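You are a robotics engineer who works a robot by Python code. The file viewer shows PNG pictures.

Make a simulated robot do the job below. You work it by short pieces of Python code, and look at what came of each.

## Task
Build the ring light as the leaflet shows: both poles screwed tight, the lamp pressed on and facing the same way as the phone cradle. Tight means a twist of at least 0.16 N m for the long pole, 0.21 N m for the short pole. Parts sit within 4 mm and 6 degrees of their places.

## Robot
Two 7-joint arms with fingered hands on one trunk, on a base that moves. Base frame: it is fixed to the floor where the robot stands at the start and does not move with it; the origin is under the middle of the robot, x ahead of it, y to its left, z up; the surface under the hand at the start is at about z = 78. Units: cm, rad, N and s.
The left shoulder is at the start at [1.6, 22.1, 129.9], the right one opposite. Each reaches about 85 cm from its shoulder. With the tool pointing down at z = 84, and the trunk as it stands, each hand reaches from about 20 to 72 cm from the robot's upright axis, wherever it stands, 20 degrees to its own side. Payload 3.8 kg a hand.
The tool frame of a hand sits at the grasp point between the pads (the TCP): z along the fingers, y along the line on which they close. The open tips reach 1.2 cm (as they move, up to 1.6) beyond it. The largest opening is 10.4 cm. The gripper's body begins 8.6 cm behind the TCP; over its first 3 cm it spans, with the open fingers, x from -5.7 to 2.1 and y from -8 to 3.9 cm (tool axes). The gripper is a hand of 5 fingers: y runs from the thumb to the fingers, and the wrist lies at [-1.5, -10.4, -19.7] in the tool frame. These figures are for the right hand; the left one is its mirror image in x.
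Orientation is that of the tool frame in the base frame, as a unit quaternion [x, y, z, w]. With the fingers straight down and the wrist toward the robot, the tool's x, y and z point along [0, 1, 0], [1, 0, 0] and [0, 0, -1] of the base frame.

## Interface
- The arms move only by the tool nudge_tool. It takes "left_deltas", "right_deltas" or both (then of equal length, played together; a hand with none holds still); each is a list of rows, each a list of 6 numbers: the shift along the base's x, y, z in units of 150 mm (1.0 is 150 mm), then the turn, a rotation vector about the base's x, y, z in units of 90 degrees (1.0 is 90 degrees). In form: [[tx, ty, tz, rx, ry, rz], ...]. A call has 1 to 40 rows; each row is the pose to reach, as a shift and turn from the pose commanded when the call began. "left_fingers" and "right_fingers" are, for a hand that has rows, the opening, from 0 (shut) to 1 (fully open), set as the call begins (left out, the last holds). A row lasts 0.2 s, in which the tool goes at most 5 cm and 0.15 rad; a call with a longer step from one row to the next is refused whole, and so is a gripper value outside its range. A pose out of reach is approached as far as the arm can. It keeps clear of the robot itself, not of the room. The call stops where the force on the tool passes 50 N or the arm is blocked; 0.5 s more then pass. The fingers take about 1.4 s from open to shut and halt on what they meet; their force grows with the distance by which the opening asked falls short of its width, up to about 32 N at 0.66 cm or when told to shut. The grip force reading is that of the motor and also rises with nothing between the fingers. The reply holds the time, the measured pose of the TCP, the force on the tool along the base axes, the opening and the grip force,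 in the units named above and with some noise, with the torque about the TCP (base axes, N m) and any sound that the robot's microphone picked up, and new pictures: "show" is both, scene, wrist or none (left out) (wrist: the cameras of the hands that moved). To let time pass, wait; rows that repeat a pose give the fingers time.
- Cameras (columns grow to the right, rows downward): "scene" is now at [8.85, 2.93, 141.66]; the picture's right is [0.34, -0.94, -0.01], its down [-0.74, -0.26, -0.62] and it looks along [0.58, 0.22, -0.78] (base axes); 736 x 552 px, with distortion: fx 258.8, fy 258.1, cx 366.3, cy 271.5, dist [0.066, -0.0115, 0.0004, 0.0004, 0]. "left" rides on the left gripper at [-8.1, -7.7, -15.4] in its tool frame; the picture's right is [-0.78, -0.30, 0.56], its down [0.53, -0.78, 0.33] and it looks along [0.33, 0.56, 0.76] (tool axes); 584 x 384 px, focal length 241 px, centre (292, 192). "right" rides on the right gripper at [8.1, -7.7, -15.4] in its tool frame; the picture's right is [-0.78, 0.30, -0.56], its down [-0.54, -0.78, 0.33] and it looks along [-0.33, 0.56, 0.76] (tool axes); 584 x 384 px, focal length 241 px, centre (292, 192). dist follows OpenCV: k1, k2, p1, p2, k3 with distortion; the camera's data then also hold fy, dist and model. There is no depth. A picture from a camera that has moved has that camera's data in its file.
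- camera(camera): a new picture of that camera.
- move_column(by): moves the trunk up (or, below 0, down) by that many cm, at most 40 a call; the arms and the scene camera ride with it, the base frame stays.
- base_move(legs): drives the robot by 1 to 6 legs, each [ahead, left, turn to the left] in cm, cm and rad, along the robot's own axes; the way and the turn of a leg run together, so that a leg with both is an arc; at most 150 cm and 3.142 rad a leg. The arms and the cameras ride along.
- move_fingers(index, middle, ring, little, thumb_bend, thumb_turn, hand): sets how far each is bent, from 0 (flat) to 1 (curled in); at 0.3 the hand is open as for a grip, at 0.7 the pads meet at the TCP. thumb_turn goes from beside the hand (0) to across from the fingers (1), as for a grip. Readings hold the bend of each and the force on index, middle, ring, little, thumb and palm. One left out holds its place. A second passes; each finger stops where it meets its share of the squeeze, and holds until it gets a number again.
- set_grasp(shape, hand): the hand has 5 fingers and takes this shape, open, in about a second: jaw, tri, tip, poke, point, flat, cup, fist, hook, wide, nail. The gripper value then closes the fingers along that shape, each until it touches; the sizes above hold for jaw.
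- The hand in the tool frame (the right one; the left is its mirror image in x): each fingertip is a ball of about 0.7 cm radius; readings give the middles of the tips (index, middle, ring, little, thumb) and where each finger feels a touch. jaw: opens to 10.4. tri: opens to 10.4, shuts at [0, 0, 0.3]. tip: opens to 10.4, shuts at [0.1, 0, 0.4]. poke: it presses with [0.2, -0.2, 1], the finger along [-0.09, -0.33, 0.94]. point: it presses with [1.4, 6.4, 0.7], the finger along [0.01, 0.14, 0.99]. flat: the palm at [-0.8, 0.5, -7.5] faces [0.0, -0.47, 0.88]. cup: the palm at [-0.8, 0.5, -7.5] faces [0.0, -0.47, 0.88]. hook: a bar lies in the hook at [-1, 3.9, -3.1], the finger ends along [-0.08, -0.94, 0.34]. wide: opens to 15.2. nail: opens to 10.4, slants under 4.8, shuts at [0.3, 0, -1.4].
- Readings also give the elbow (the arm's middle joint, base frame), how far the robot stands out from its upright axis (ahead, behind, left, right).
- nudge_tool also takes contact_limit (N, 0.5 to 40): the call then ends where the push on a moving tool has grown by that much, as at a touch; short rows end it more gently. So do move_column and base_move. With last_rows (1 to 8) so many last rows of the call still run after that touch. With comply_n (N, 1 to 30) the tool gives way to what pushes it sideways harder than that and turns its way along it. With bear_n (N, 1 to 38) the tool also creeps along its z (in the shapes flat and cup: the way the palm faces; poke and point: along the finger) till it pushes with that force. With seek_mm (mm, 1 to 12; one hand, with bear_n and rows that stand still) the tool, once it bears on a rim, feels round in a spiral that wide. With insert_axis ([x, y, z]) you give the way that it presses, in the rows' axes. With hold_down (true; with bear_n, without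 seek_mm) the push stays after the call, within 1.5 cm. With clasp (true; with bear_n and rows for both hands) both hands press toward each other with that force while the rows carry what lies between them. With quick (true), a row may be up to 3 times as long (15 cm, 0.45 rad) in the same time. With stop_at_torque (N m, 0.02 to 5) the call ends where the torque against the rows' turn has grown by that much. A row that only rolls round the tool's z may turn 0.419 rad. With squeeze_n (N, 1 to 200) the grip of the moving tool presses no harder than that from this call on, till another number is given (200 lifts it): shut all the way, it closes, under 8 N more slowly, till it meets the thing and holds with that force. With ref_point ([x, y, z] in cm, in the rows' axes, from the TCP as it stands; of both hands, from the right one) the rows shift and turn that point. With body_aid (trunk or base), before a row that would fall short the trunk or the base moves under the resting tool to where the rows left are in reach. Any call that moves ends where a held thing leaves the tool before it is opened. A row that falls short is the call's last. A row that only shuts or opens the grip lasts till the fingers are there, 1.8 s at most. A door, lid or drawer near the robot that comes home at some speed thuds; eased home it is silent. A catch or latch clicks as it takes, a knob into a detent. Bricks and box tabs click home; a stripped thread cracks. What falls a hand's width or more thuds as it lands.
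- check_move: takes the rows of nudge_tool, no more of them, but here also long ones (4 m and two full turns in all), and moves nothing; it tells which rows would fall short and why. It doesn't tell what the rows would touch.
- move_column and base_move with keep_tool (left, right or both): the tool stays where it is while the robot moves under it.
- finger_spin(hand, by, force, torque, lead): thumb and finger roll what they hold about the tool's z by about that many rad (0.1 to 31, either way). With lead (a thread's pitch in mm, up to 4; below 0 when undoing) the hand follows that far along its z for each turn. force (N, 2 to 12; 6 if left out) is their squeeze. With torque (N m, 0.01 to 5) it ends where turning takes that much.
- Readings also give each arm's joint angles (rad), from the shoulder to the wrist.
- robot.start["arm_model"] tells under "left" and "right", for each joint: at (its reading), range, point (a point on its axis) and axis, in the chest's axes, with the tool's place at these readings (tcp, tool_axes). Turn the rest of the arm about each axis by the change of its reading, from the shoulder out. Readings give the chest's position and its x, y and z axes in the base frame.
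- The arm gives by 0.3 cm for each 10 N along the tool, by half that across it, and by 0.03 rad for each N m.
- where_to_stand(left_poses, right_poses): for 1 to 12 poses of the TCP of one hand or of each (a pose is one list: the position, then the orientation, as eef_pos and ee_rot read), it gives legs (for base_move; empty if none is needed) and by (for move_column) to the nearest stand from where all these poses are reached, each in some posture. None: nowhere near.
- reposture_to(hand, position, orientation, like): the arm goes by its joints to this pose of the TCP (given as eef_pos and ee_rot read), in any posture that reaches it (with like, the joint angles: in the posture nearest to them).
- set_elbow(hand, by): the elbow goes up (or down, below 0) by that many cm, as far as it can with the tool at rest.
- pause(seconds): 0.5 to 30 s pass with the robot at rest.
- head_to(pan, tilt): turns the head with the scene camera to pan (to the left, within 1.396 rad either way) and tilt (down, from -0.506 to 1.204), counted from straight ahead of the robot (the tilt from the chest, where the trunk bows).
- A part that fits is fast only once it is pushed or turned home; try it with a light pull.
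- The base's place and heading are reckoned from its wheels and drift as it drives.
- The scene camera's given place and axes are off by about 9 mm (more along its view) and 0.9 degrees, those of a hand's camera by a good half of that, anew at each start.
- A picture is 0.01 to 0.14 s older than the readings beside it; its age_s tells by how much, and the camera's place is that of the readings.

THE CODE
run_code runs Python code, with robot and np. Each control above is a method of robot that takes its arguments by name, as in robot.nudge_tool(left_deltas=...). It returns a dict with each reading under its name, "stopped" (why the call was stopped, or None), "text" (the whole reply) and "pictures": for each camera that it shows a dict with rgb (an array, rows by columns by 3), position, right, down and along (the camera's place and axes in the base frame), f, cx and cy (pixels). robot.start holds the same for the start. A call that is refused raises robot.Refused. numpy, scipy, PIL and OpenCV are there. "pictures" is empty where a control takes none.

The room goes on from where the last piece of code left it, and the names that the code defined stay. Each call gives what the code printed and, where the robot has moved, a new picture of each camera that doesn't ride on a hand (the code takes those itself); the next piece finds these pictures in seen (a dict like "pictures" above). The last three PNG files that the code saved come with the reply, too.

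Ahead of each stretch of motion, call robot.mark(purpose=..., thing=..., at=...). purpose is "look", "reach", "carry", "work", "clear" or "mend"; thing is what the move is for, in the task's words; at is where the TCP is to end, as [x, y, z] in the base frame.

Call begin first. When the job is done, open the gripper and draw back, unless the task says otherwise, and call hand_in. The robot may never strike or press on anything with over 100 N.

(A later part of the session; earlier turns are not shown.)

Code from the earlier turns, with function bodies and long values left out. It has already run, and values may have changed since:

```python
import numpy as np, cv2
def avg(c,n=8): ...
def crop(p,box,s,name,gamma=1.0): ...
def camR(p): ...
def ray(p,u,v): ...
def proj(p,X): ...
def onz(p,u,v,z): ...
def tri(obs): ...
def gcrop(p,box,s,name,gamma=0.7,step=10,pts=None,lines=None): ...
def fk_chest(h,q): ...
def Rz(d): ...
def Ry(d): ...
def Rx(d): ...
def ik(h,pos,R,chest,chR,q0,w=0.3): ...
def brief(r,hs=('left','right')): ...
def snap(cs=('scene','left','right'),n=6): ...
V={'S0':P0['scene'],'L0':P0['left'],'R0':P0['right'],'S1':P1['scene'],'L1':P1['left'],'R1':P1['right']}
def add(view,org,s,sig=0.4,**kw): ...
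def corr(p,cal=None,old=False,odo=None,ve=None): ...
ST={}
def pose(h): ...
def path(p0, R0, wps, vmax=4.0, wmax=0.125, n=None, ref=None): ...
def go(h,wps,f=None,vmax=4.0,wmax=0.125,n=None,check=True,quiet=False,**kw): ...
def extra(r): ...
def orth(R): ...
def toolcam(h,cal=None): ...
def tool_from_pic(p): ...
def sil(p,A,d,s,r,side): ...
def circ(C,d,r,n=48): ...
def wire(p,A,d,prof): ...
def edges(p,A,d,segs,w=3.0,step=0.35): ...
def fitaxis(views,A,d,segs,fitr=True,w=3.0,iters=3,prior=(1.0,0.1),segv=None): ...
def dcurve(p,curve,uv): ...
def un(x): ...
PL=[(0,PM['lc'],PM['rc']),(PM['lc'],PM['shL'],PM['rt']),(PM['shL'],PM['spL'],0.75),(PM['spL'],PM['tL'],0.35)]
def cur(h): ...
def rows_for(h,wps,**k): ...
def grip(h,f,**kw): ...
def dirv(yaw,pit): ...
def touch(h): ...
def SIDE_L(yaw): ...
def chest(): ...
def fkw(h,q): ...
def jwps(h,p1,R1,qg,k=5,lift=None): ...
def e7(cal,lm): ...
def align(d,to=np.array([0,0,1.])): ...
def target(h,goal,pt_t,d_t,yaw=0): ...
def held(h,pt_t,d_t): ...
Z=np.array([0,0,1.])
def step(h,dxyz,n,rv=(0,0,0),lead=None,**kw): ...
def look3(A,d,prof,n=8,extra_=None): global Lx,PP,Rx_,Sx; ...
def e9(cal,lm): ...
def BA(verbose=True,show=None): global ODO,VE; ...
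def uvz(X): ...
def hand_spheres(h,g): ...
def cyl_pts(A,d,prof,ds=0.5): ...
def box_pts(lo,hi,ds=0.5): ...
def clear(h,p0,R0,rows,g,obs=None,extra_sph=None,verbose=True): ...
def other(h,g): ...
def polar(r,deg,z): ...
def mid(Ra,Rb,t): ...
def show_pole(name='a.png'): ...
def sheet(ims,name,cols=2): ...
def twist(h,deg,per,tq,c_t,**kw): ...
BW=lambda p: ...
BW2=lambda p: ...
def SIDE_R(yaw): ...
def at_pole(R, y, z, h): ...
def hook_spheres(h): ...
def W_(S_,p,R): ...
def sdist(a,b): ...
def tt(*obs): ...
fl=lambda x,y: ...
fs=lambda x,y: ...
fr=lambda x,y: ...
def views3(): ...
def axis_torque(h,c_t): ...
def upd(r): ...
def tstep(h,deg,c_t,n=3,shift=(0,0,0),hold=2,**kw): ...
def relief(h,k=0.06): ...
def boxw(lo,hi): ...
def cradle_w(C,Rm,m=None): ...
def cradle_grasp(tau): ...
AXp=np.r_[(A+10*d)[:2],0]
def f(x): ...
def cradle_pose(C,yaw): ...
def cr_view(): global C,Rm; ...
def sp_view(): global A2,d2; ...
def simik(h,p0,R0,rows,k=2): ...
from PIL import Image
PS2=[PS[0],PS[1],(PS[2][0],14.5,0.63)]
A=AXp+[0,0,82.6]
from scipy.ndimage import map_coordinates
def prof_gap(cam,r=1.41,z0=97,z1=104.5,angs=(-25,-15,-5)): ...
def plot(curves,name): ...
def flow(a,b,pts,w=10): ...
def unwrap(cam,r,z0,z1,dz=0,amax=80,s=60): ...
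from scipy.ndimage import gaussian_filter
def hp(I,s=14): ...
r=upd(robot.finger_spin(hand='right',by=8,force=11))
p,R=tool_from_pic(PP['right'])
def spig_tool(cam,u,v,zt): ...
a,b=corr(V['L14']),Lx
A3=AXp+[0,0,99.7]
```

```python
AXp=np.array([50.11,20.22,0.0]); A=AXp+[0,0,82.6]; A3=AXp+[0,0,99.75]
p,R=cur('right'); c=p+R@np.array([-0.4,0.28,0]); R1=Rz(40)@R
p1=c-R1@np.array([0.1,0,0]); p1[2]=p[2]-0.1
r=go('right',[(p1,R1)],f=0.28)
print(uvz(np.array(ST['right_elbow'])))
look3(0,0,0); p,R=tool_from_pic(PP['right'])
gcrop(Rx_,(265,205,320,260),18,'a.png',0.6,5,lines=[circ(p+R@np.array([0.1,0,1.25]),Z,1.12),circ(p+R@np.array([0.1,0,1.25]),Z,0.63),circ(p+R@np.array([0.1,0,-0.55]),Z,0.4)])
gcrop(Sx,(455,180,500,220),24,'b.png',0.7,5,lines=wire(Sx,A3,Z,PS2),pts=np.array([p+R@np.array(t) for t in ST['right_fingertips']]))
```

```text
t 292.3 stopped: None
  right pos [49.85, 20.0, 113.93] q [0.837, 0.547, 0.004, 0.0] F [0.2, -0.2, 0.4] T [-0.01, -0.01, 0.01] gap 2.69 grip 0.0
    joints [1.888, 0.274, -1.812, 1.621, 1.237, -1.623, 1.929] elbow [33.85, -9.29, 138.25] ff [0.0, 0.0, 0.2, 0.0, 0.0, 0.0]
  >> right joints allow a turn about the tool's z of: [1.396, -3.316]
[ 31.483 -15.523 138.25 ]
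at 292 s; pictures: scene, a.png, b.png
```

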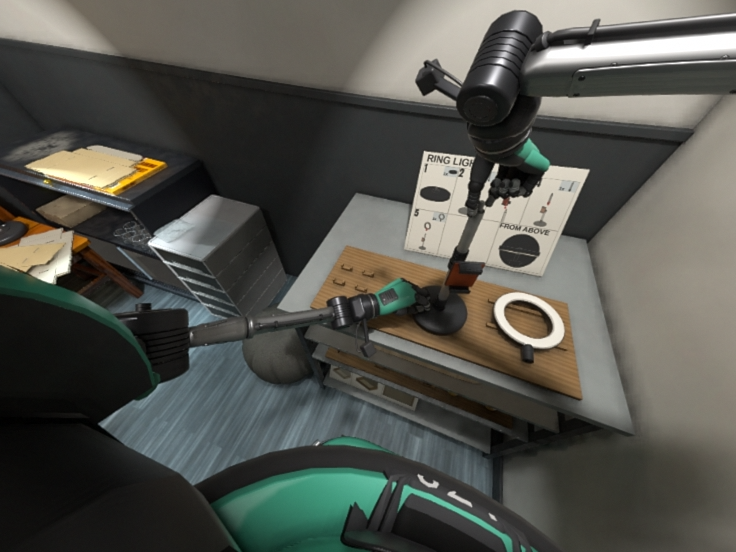

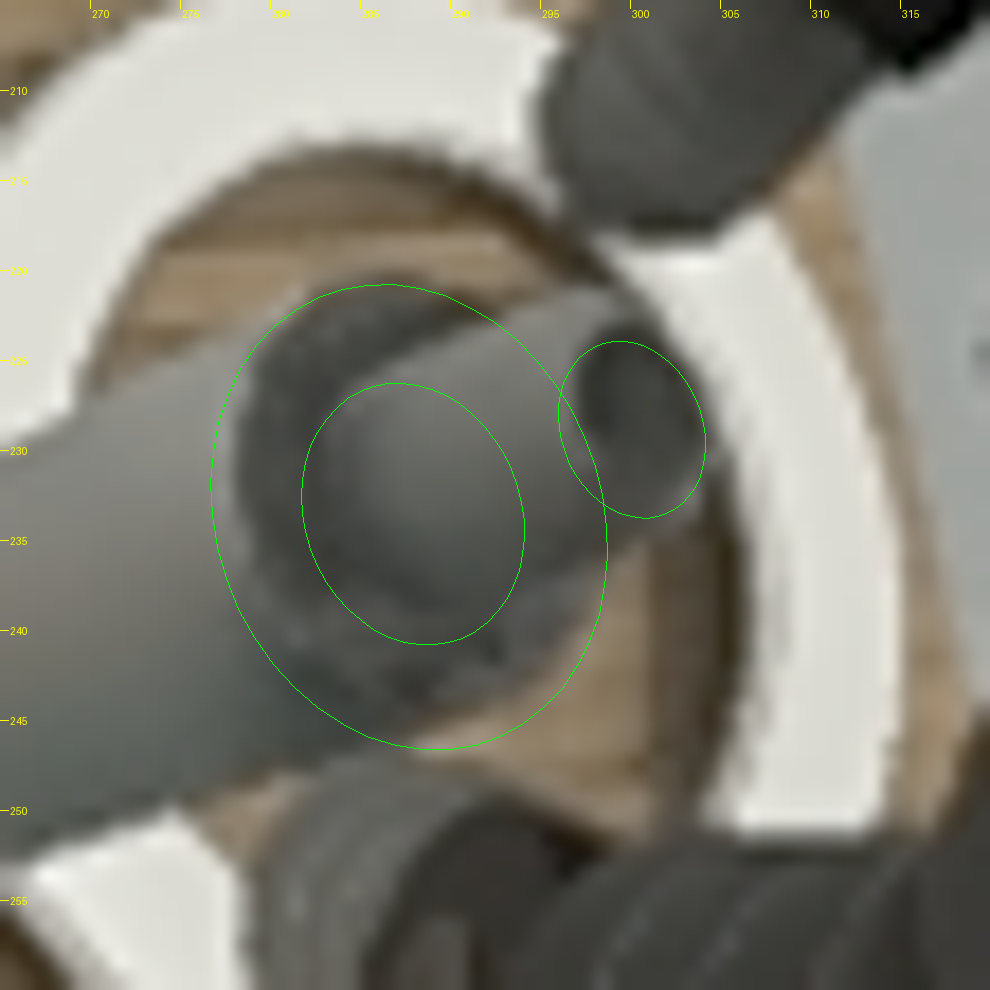

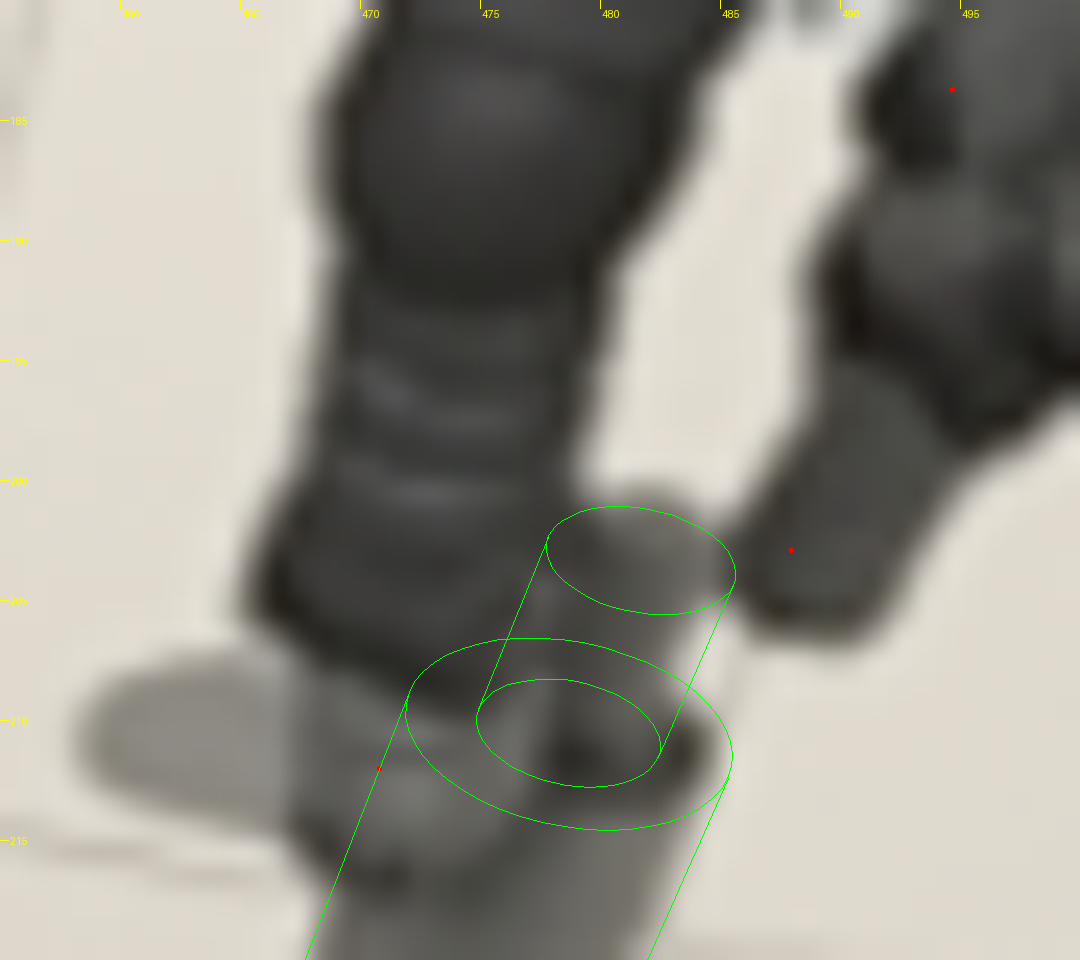

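```python
p,R=cur('right'); sh=R@np.array([0,0.12,0])
r=upd(robot.nudge_tool(right_deltas=[list(sh/15)+[0,0,0]]*3,right_fingers=0,squeeze_n=13)); touch('right'); print(r['right_mean force'],r['right_torque'],r['left_mean force'],r['left_torque'])
CT=[0.1,0,0.35]
for i in range(3):
    r=tstep('right',-13,CT,n=2,shift=relief('right',0.03)); touch('right')
    if abs(r['right_torque'][2])>0.075: break
```

```text
gap 0.11 grip 12.8 ff [9.8, 0.0, 0.1, 0.1, 5.8, 0.1] 
  tips [[0.25, 0.71, 0.45], [-0.97, -0.4, -4.81], [-2.51, -0.72, -5.64], [-3.59, -0.84, -6.32], [-0.05, -1.48, 0.34]] 
  touch [[0.12, 0.23, 0.49], None, None, None, [0.07, -0.9, 0.22]]
[1.12, -0.66, 0.34] [0.0, -0.04, -0.02] [0.73, -1.98, 11.28] [-0.08, 0.02, 0.01]
turned -12.5 Taxis (np.float64(0.012), np.float64(0.012)) F [0.58, -2.78, 0.36] T [0.04, 0.0, 0.01] ff [9.8, 0.0, 0.0, 0.1, 9.5, 0.0] other F [-0.45, 0.13, 12.76] None
  gap 0.4 grip 12.8 ff [9.8, 0.0, 0.0, 0.1, 9.5, 0.0] 
  tips [[0.17, 0.7, 0.45], [-0.89, -0.27, -5.75], [-2.54, -0.55, -6.47], [-3.78, -0.52, -6.91], [0.05, -1.29, 0.35]] 
  touch [[0.18, 0.26, 0.57], None, None, None, [0.3, -0.79, 0.32]]
turned -13.2 Taxis (np.float64(0.032), np.float64(0.032)) F [-1.26, -3.57, 0.29] T [-0.05, -0.04, 0.03] ff [14.1, 0.0, 0.0, 0.0, 12.1, 0.2] other F [0.97, 0.05, 11.86] None
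  gap 0.36 grip 12.8 ff [14.1, 0.0, 0.0, 0.0, 12.1, 0.2] 
  tips [[0.63, 0.54, 0.44], [-0.93, -0.26, -5.95], [-2.48, -0.54, -6.55], [-3.69, -0.44, -7.0], [0.04, -1.34, 0.22]] 
  touch [[0.59, 0.26, 0.48], None, None, None, [0.42, -0.86, 0.16]]
turned -12.9 Taxis (np.float64(0.031), np.float64(0.032)) F [-2.6, -2.56, 0.23] T [-0.06, -0.05, 0.03] ff [13.9, 0.0, 0.0, 0.0, 13.9, 0.0] other F [1.02, 0.39, 11.77] None
  gap 0.37 grip 13.0 ff [13.9, 0.0, 0.0, 0.0, 13.9, 0.0] 
  tips [[0.56, 0.56, 0.53], [-0.93, -0.26, -5.95], [-2.48, -0.54, -6.55], [-3.69, -0.44, -7.0], [0.09, -1.26, 0.33]] 
  touch [[0.58, 0.21, 0.56], None, None, None, [0.38, -0.9, 0.23]]
at 297 s; pictures: scene
```

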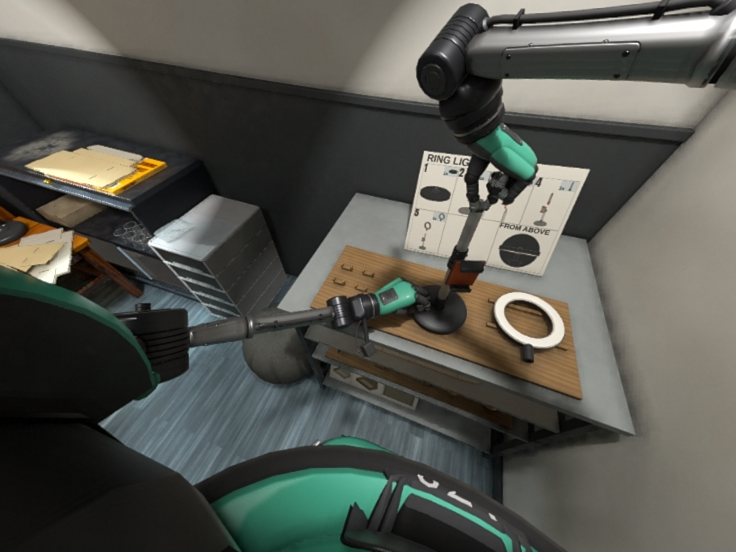

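```python
r=upd(robot.nudge_tool(right_deltas=[[0]*6]*2,right_fingers=0.18)); brief(r)
look3(0,0,0); p,R=tool_from_pic(PP['right']); V['L16']=PP['left']
gcrop(Rx_,(265,205,320,260),18,'a.png',0.6,5,lines=[circ(p+R@np.array([0.05,0,1.25]),Z,1.12),circ(p+R@np.array([0.05,0,1.25]),Z,0.63),circ(p+R@np.array([0.05,0,-0.55]),Z,0.4)])
gcrop(Sx,(455,180,500,220),24,'b.png',0.7,5,lines=wire(Sx,A3,Z,PS2),pts=np.array([p+R@np.array(t) for t in ST['right_fingertips']]))
plot([prof_gap(corr(V['L15'])),prof_gap(Lx)],'p.png')
```

```text
t 299.0 stopped: None
  left pos [46.47, 23.62, 83.23] q [0.832, 0.397, 0.165, 0.35] F [1.9, -0.9, 12.3] T [-0.03, 0.02, -0.03] gap 0.38 grip 0.0
    joints [0.442, 0.602, -1.131, 1.299, 0.305, 0.407, 0.387] elbow [5.77, 50.09, 107.3] ff [0.0, 0.1, 0.0, 0.0, 11.6, 0.0]
  right pos [49.83, 19.89, 113.93] q [0.972, 0.237, 0.002, 0.0] F [-0.1, -0.3, -0.8] T [0.02, -0.04, 0.02] gap 1.98 grip 0.1
    joints [1.852, 0.045, -1.824, 1.243, 1.459, -1.918, 2.375] elbow [33.19, -2.5, 137.13] ff [0.0, 0.0, 0.0, 0.0, 0.0, 0.1]
at 299 s; pictures: scene, a.png, b.png, p.png
```

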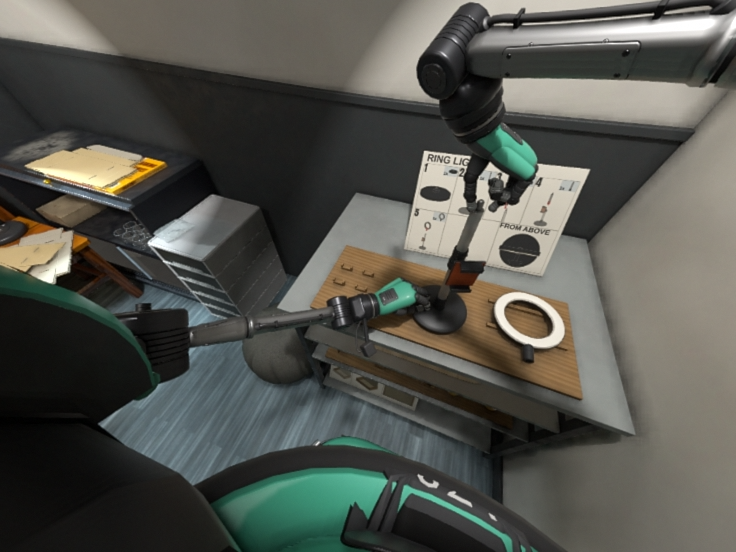

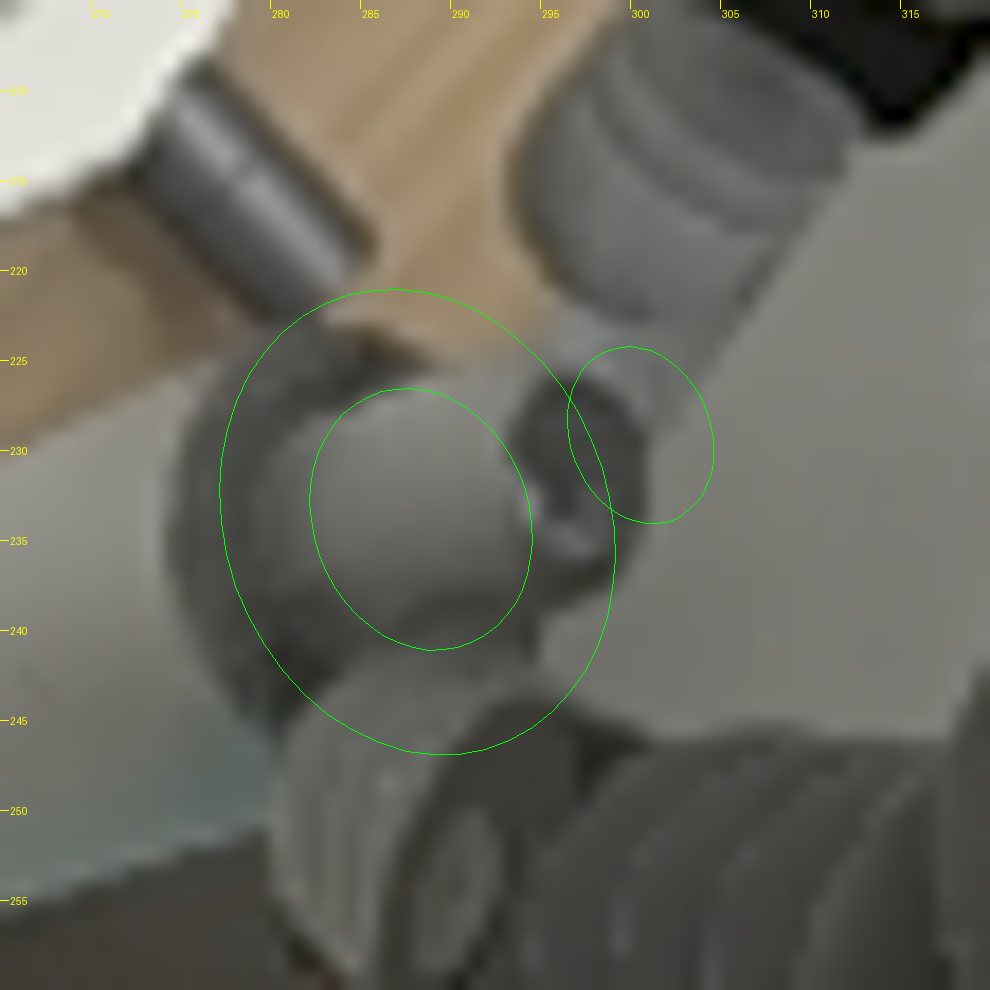

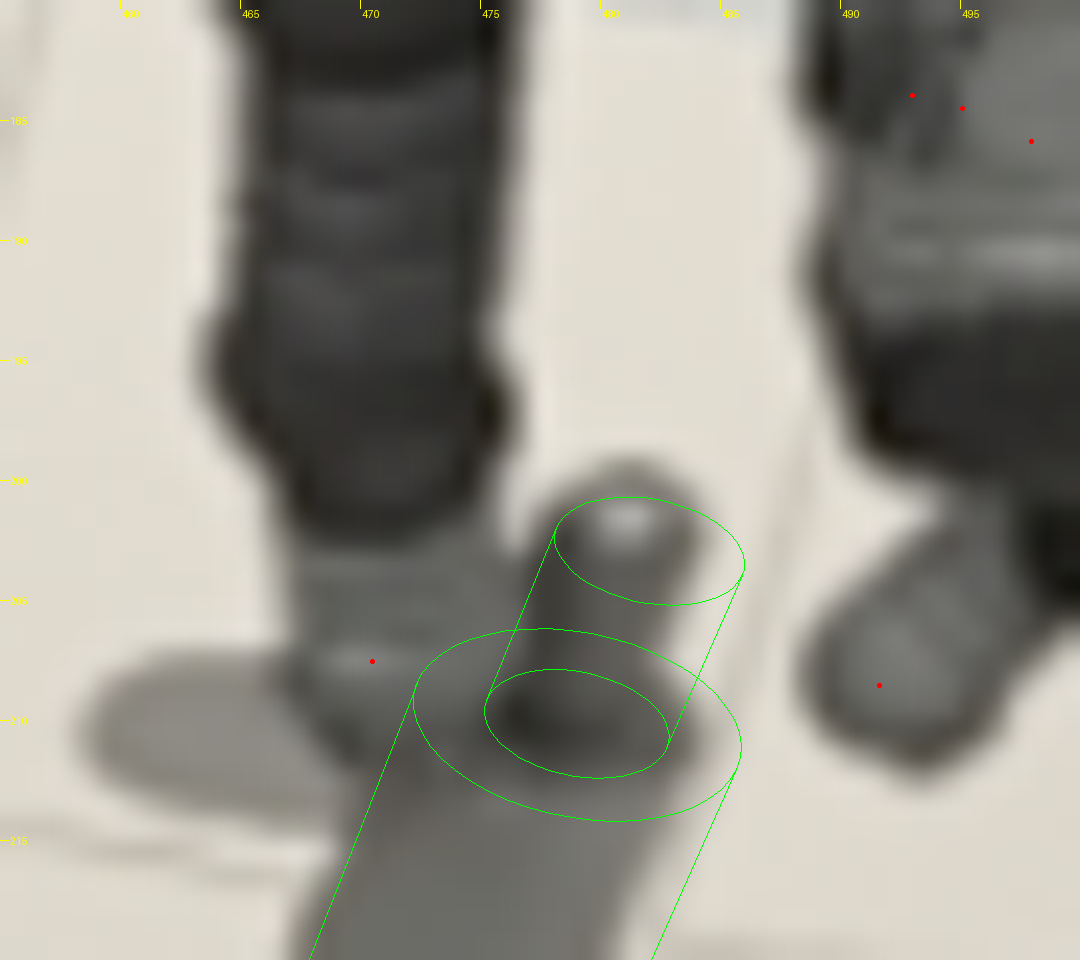

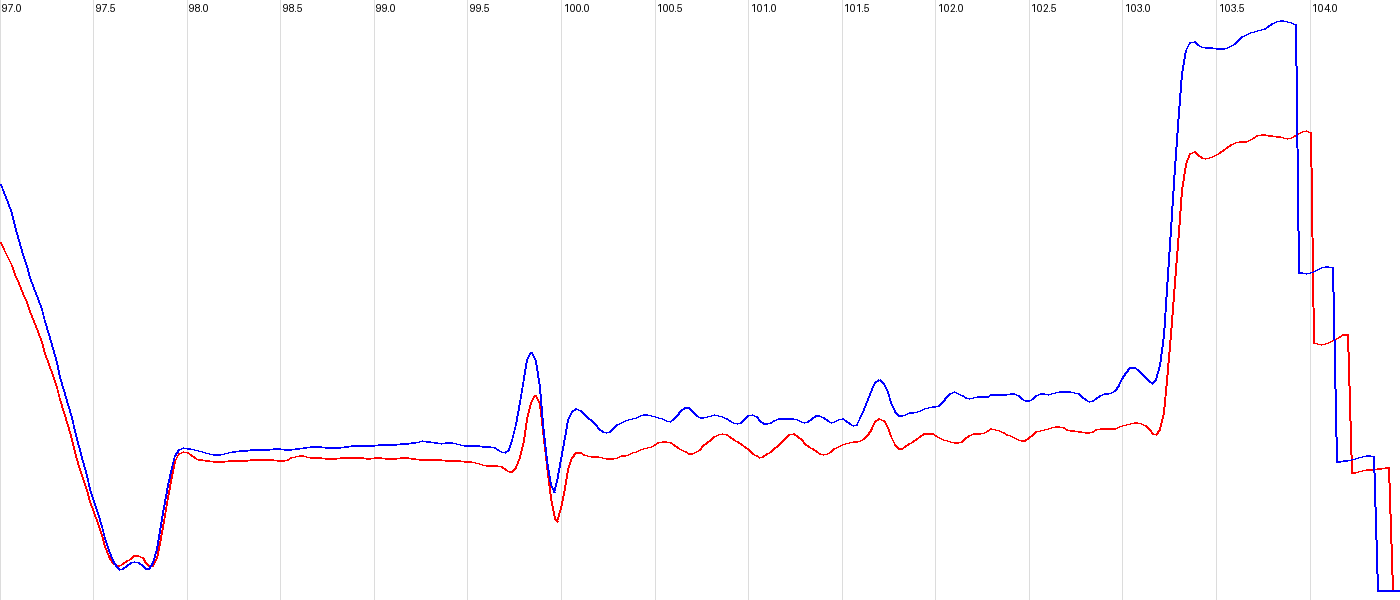

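```python
s=spig_tool(Rx_,297.0,230.8,-0.6); print(s)
off=np.array([s[0]-0.05,s[1]+0.03,0]); print(off)
p,R=cur('right'); r=step('right',R@off,2)
r=upd(robot.finger_spin(hand='right',by=4.5,force=10)); brief(r); extra(r); touch('right')
look3(0,0,0); V['L17']=PP['left']; p,R=tool_from_pic(PP['right'])
plot([prof_gap(corr(V['L16'])),prof_gap(Lx)],'p.png')
gcrop(Lx,(100,0,280,130),6,'b.png',0.5,10)
gcrop(Rx_,(190,190,330,310),8,'a.png',0.6,10,lines=[circ(p+R@np.array([0,0,1.3]),Z,1.12)])
```

```text
[ 0.343 -0.329 -0.6  ]
[ 0.293 -0.299  0.   ]
t 299.8 stopped: None
  right pos [50.1, 20.03, 114.07] q [0.972, 0.237, 0.002, 0.0] F [0.6, 0.4, 0.2] T [-0.02, 0.03, 0.0] gap 1.98 grip 0.0
    joints [1.848, 0.031, -1.822, 1.22, 1.457, -1.918, 2.367] elbow [33.19, -2.06, 137.12] ff [0.0, 0.1, 0.0, 0.0, 0.1, 0.0]
  >> right joints allow a turn about the tool's z of: [0.698, -4.014]
t 317.1 stopped: None
  left pos [46.43, 23.59, 83.45] q [0.833, 0.396, 0.164, 0.351] F [1.2, 0.6, 12.4] T [-0.02, 0.0, -0.01] gap 0.16 grip 0.0
    joints [0.442, 0.604, -1.131, 1.302, 0.305, 0.405, 0.387] elbow [5.65, 50.34, 107.23] ff [0.0, 0.0, 0.0, 0.0, 12.4, 0.0]
  right pos [50.07, 20.08, 114.08] q [0.972, 0.237, 0.002, 0.0] F [0.2, -0.7, 0.0] T [-0.03, 0.02, -0.01] gap 1.74 grip 0.0
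    joints [1.848, 0.031, -1.822, 1.218, 1.457, -1.918, 2.365] elbow [33.19, -2.06, 137.12] ff [0.0, 0.0, 0.1, 0.0, 0.0, 0.0]
  >> fingers rolled: 4.468
  >> strokes: 7
  gap 1.74 grip 0.0 ff [0.0, 0.0, 0.1, 0.0, 0.0, 0.0] 
  tips [[0.49, 1.34, 0.39], [-0.81, -0.2, -5.14], [-2.48, -0.6, -5.9], [-3.73, -0.71, -6.45], [-0.37, -1.62, 0.2]] 
  touch None
at 317 s; pictures: scene, p.png, b.png, a.png
```

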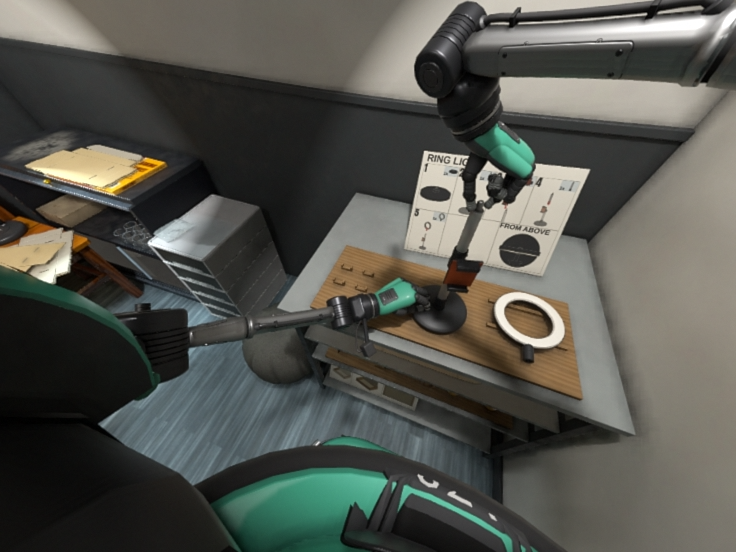

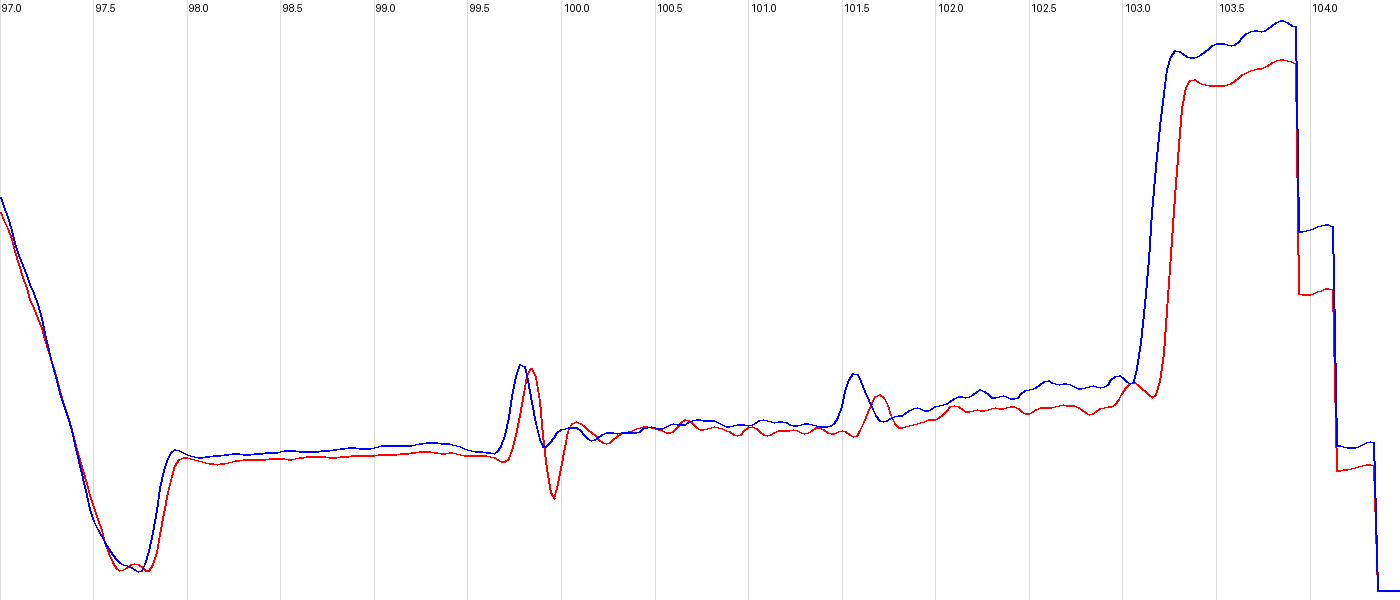

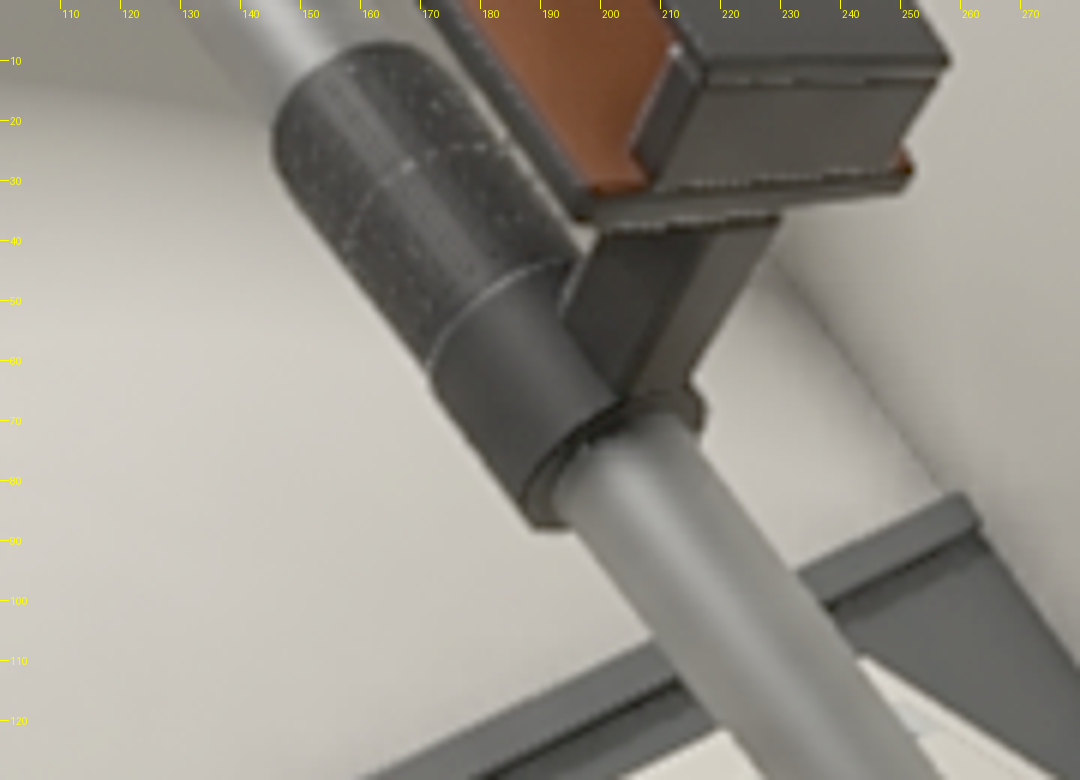

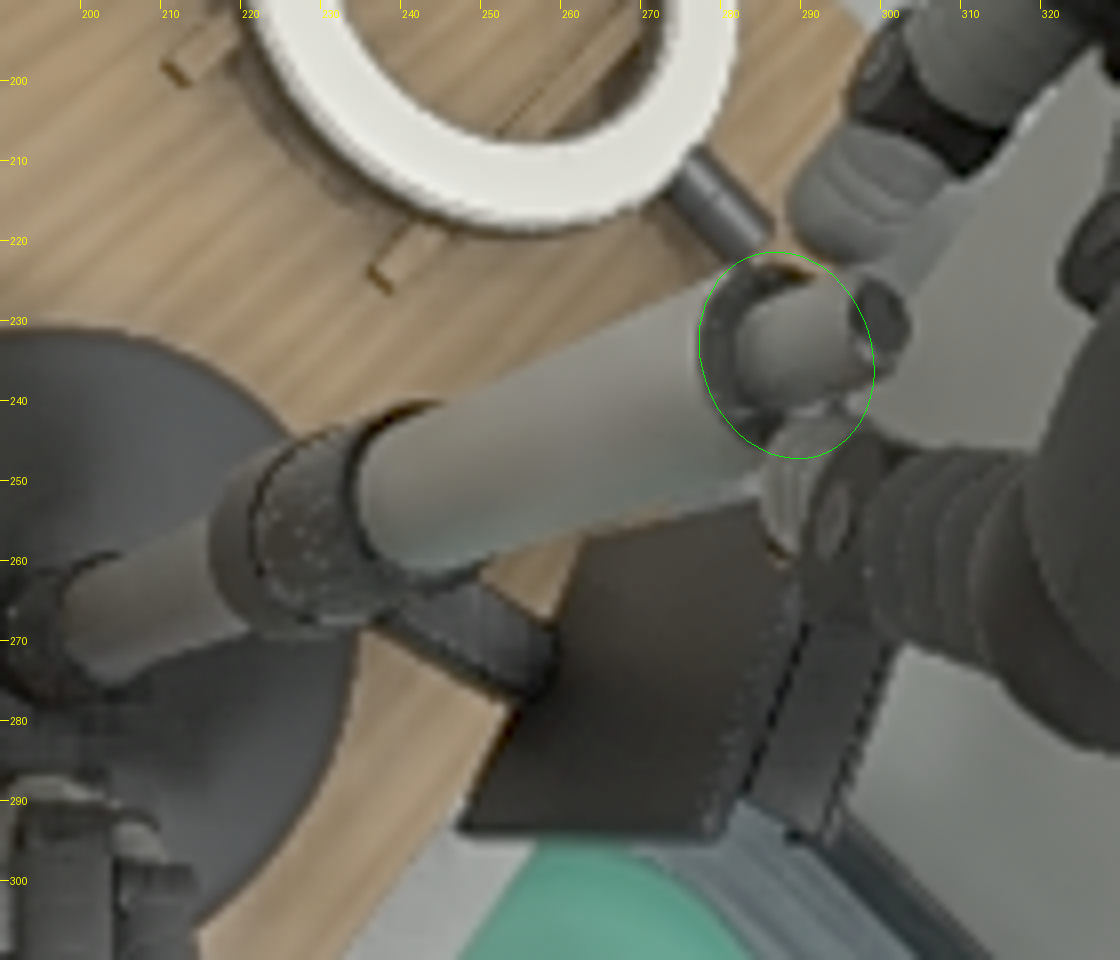

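```python
V['R17']=PP['right']
r=upd(robot.finger_spin(hand='right',by=1.5,force=10)); brief(r); extra(r); touch('right')
look3(0,0,0); V['L18']=PP['left']; V['R18']=PP['right']; p,R=tool_from_pic(PP['right'])
def both(cam):
    z,a=prof_gap(cam,z0=96.5,z1=102.5); z2,b=prof_gap(cam,z0=82,z1=88,angs=(15,25,35))
    return np.r_[z2,z-8.5],np.r_[b,a]
plot([both(corr(V[k])) for k in('L14','L16','L17','L18')],'p.png')
gcrop(Lx,(100,0,280,130),6,'b.png',0.5,10)
gcrop(Rx_,(190,190,330,310),8,'a.png',0.6,10,lines=[circ(p+R@np.array([0,0,1.3]),Z,1.12)])
```

```text
t 326.3 stopped: None
  left pos [46.45, 23.58, 83.42] q [0.833, 0.396, 0.164, 0.351] F [0.7, -0.8, 12.2] T [-0.05, -0.02, -0.02] gap 0.34 grip 0.1
    joints [0.442, 0.604, -1.131, 1.3, 0.305, 0.405, 0.387] elbow [5.65, 50.34, 107.23] ff [0.0, 0.0, 0.1, 0.0, 12.3, 0.0]
  right pos [50.14, 20.08, 114.09] q [0.972, 0.237, 0.002, 0.0] F [0.4, -0.2, -1.0] T [-0.04, -0.02, 0.0] gap 1.73 grip 0.0
    joints [1.848, 0.03, -1.822, 1.216, 1.457, -1.918, 2.365] elbow [33.19, -2.06, 137.12] ff [0.0, 0.0, 0.0, 0.0, 0.0, 0.0]
  >> fingers rolled: 1.553
  >> strokes: 3
  gap 1.73 grip 0.0 ff [0.0, 0.0, 0.0, 0.0, 0.0, 0.0] 
  tips [[0.4, 1.39, 0.36], [-0.87, -0.36, -4.96], [-2.48, -0.6, -5.9], [-3.61, -0.65, -6.5], [-0.25, -1.63, 0.25]] 
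  touch None
at 326 s; pictures: scene, p.png, b.png, a.png
```

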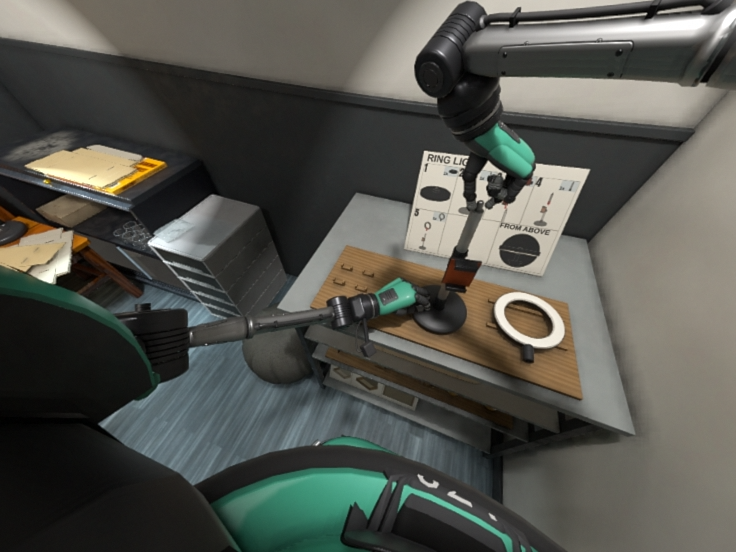

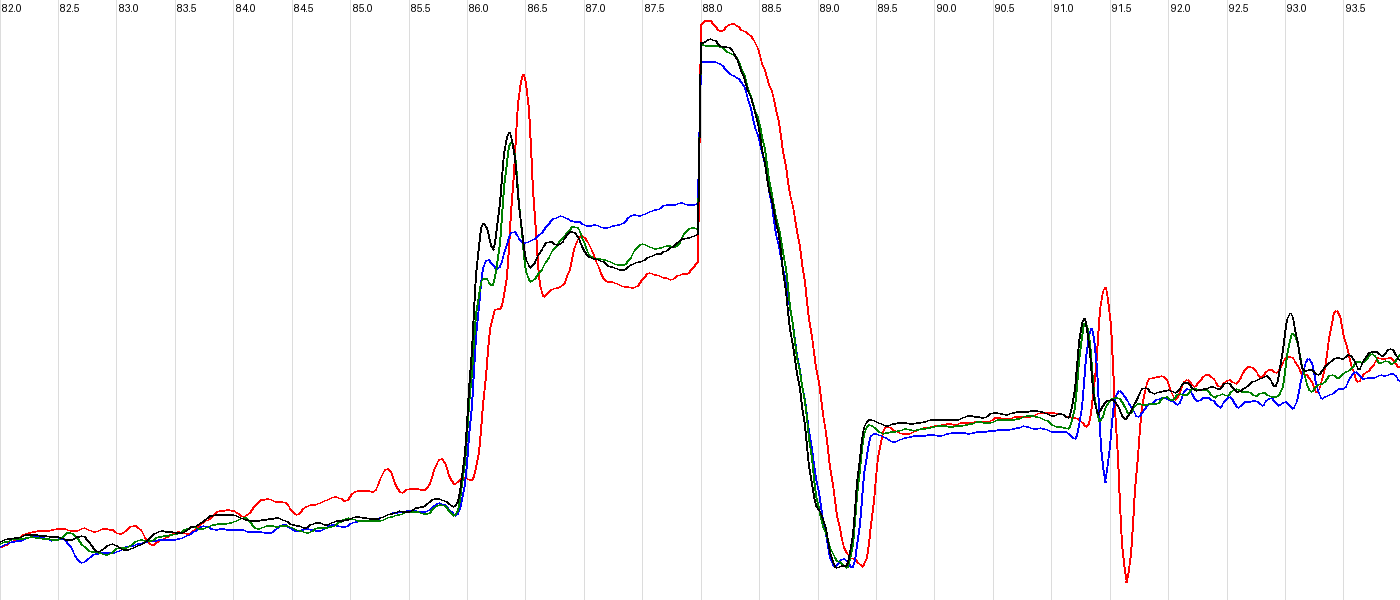

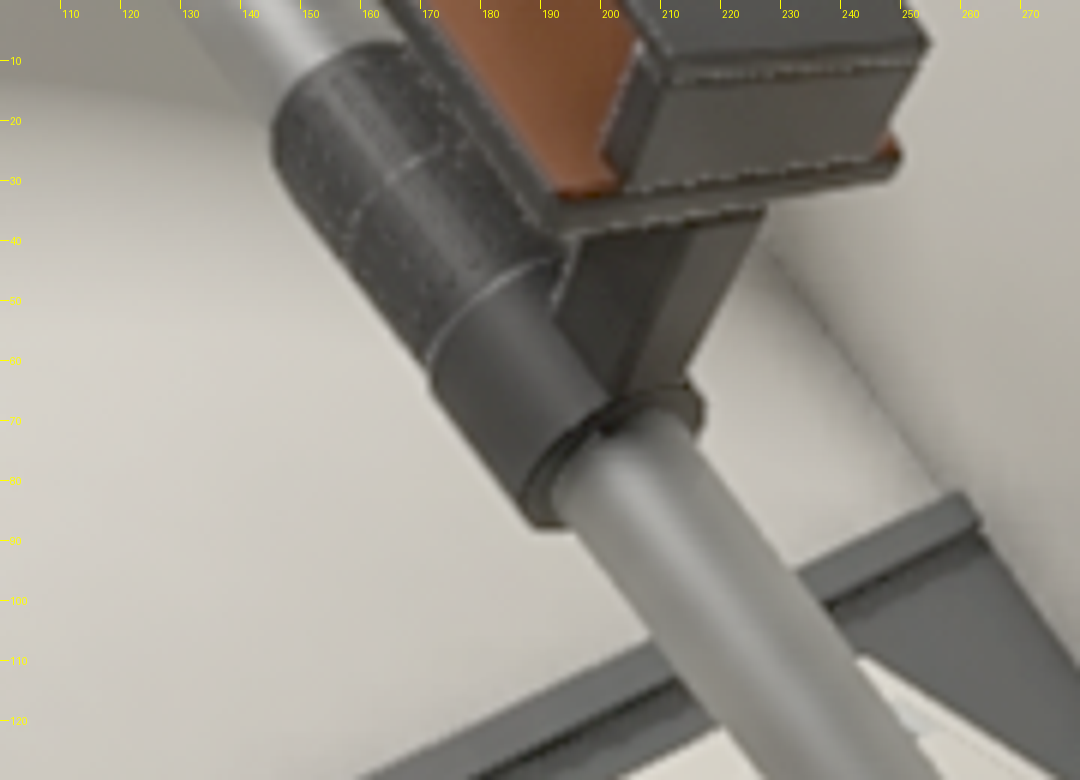

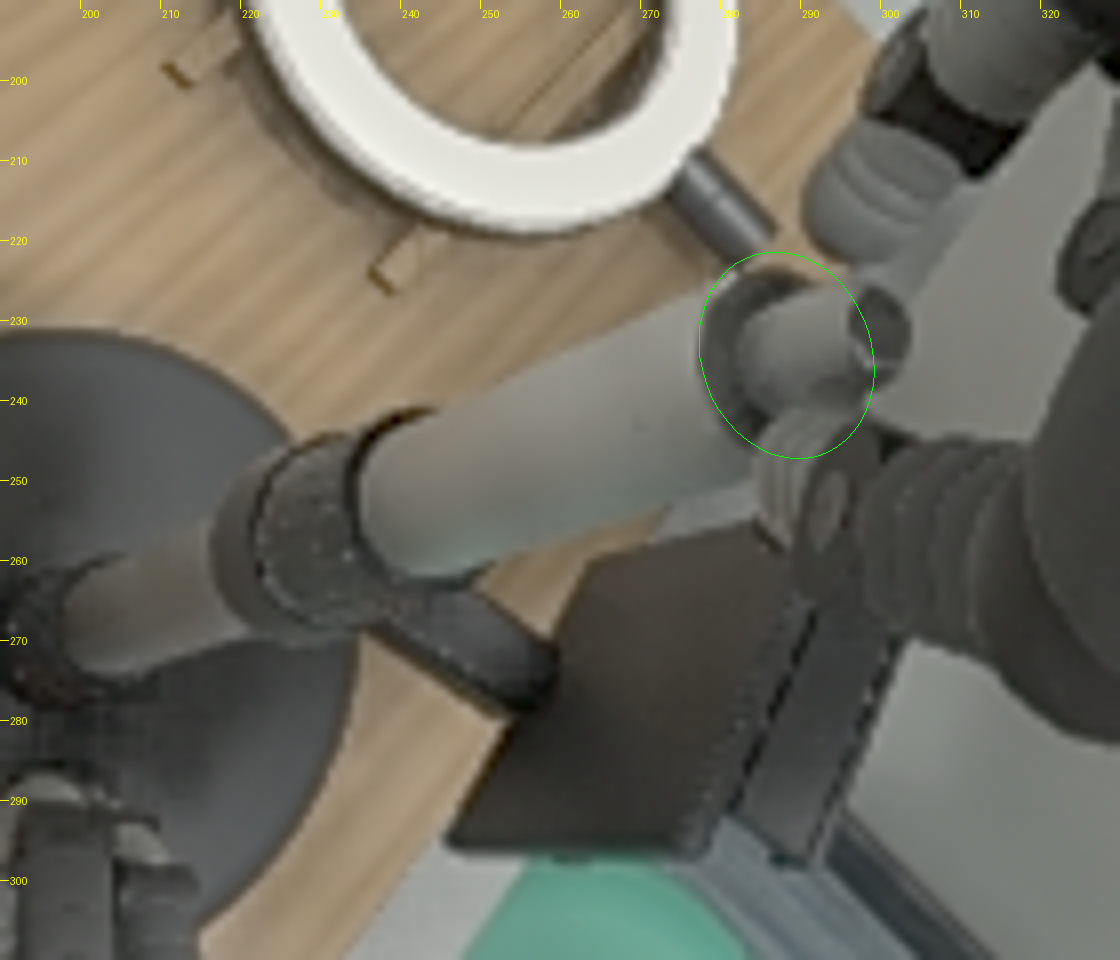

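```python
def unwrapT(pic,ax_t,r,z0,z1,amax=75,s=50):
    # unwrap a cylinder whose axis is vertical and passes through tool point ax_t
    cam=corr(pic); p,R=tool_from_pic(pic); c0=p+R@np.array(ax_t); c0[2]=0
    c=np.array(cam['position']); v=c-c0; v[2]=0; v/=np.linalg.norm(v)
    zs=np.arange(z1,z0,-1/s); an=np.arange(-amax,amax,np.degrees(1/s/r))
    U=np.array([Rz(a)@v for a in an])*r+c0
    P=U[None,:,:]+np.c_[np.zeros((len(zs),2)),zs][:,None,:]
    q=proj(cam,P.reshape(-1,3)); g=cam['rgb'].astype(float).mean(2)
    return map_coordinates(g,[q[:,1],q[:,0]],order=3).reshape(len(zs),len(an))
PPn=snap(cs=('right',),n=24); V['R18']=PPn['right']
ims=[]
for k,ax in(('R14',(-0.12,0.1,0)),('R15',(-0.4,0.28,0)),('R17',(0.05,0,0)),('R18',(0.05,-0.1,0))):
    I=unwrapT(V[k],ax,1.12,103.5,112.8,s=100); J=I-gaussian_filter(I,(60,4)); ims.append(np.clip(128+J*25,0,255).astype(np.uint8))
Image.fromarray(np.hstack(ims)).save('c.png')
```

```text
at 326 s; pictures: c.png
```

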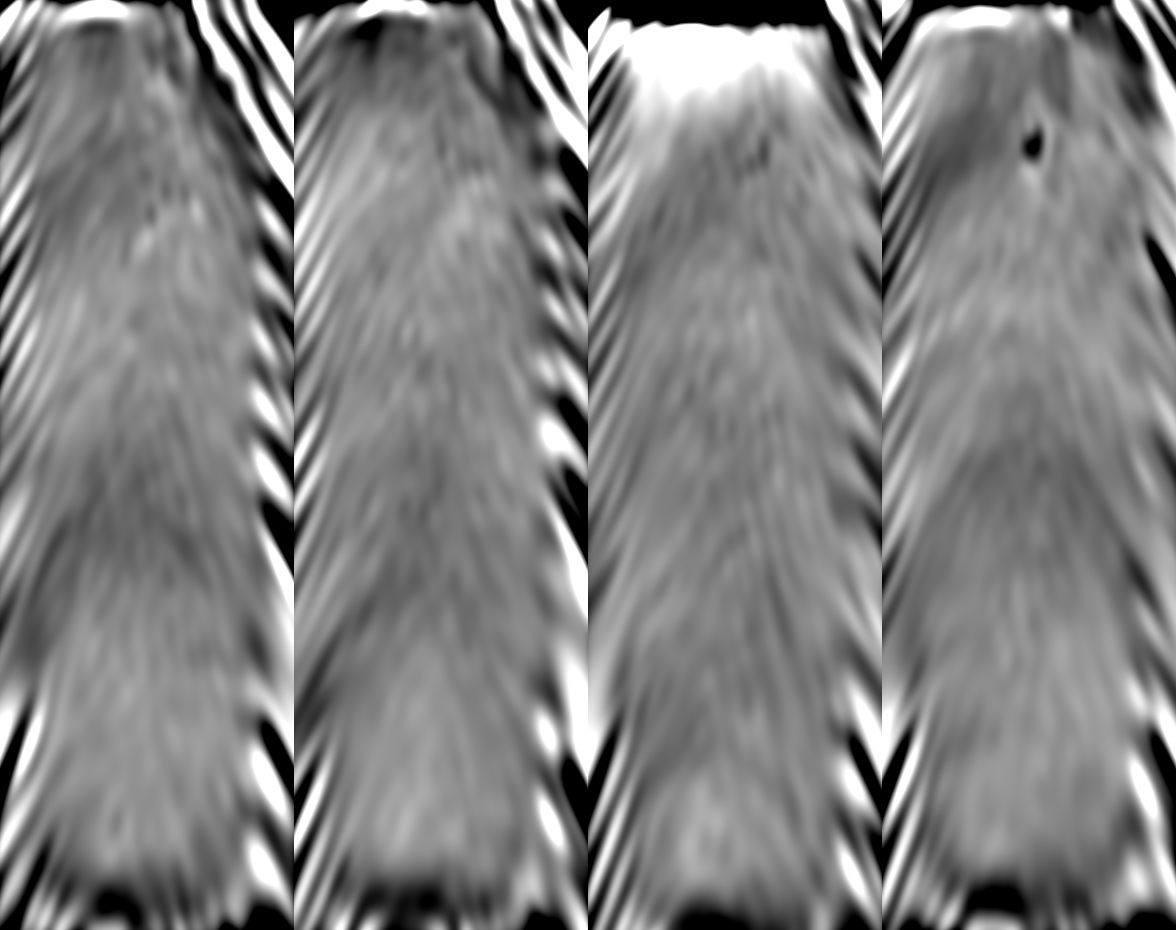

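```python
r=upd(robot.finger_spin(hand='right',by=4.0,force=10)); brief(r); extra(r); touch('right')
look3(0,0,0); V['L19']=PP['left']; V['R19']=snap(cs=('right',),n=20)['right']; p,R=tool_from_pic(PP['right'])
plot([both(corr(V[k])) for k in('L16','L18','L19')],'p.png')
gcrop(Lx,(100,0,280,130),6,'b.png',0.5,10)
gcrop(corr(V['R19']),(190,190,330,310),8,'a.png',0.6,10,lines=[circ(p+R@np.array([0,0,1.3]),Z,1.12)])
```

```text
t 341.2 stopped: it turns too hard, or the strokes slip, at about 0.07 N m
  left pos [46.44, 23.59, 83.41] q [0.833, 0.396, 0.163, 0.35] F [0.4, -0.7, 11.5] T [-0.03, 0.01, -0.02] gap 0.34 grip 0.1
    joints [0.442, 0.604, -1.131, 1.3, 0.305, 0.405, 0.387] elbow [5.65, 50.34, 107.23] ff [0.1, 0.0, 0.1, 0.0, 12.0, 0.1]
  right pos [50.13, 20.08, 114.09] q [0.972, 0.237, 0.002, 0.0] F [-0.3, 0.2, -0.1] T [0.0, -0.02, -0.01] gap 1.55 grip 0.1
    joints [1.848, 0.03, -1.822, 1.216, 1.457, -1.918, 2.365] elbow [33.19, -2.06, 137.12] ff [0.1, 0.0, 0.1, 0.0, 0.0, 0.0]
  >> fingers rolled: 3.665
  >> strokes: 6
  >> stopped: it turns too hard, or the strokes slip, at about 0.07 N m
  gap 1.55 grip 0.1 ff [0.1, 0.0, 0.1, 0.0, 0.0, 0.0] 
  tips [[0.24, 1.31, 0.44], [-0.94, -0.31, -5.02], [-2.48, -0.6, -5.9], [-3.7, -0.75, -6.51], [-0.25, -1.63, 0.25]] 
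  touch None
at 341 s; pictures: scene, p.png, b.png, a.png
```

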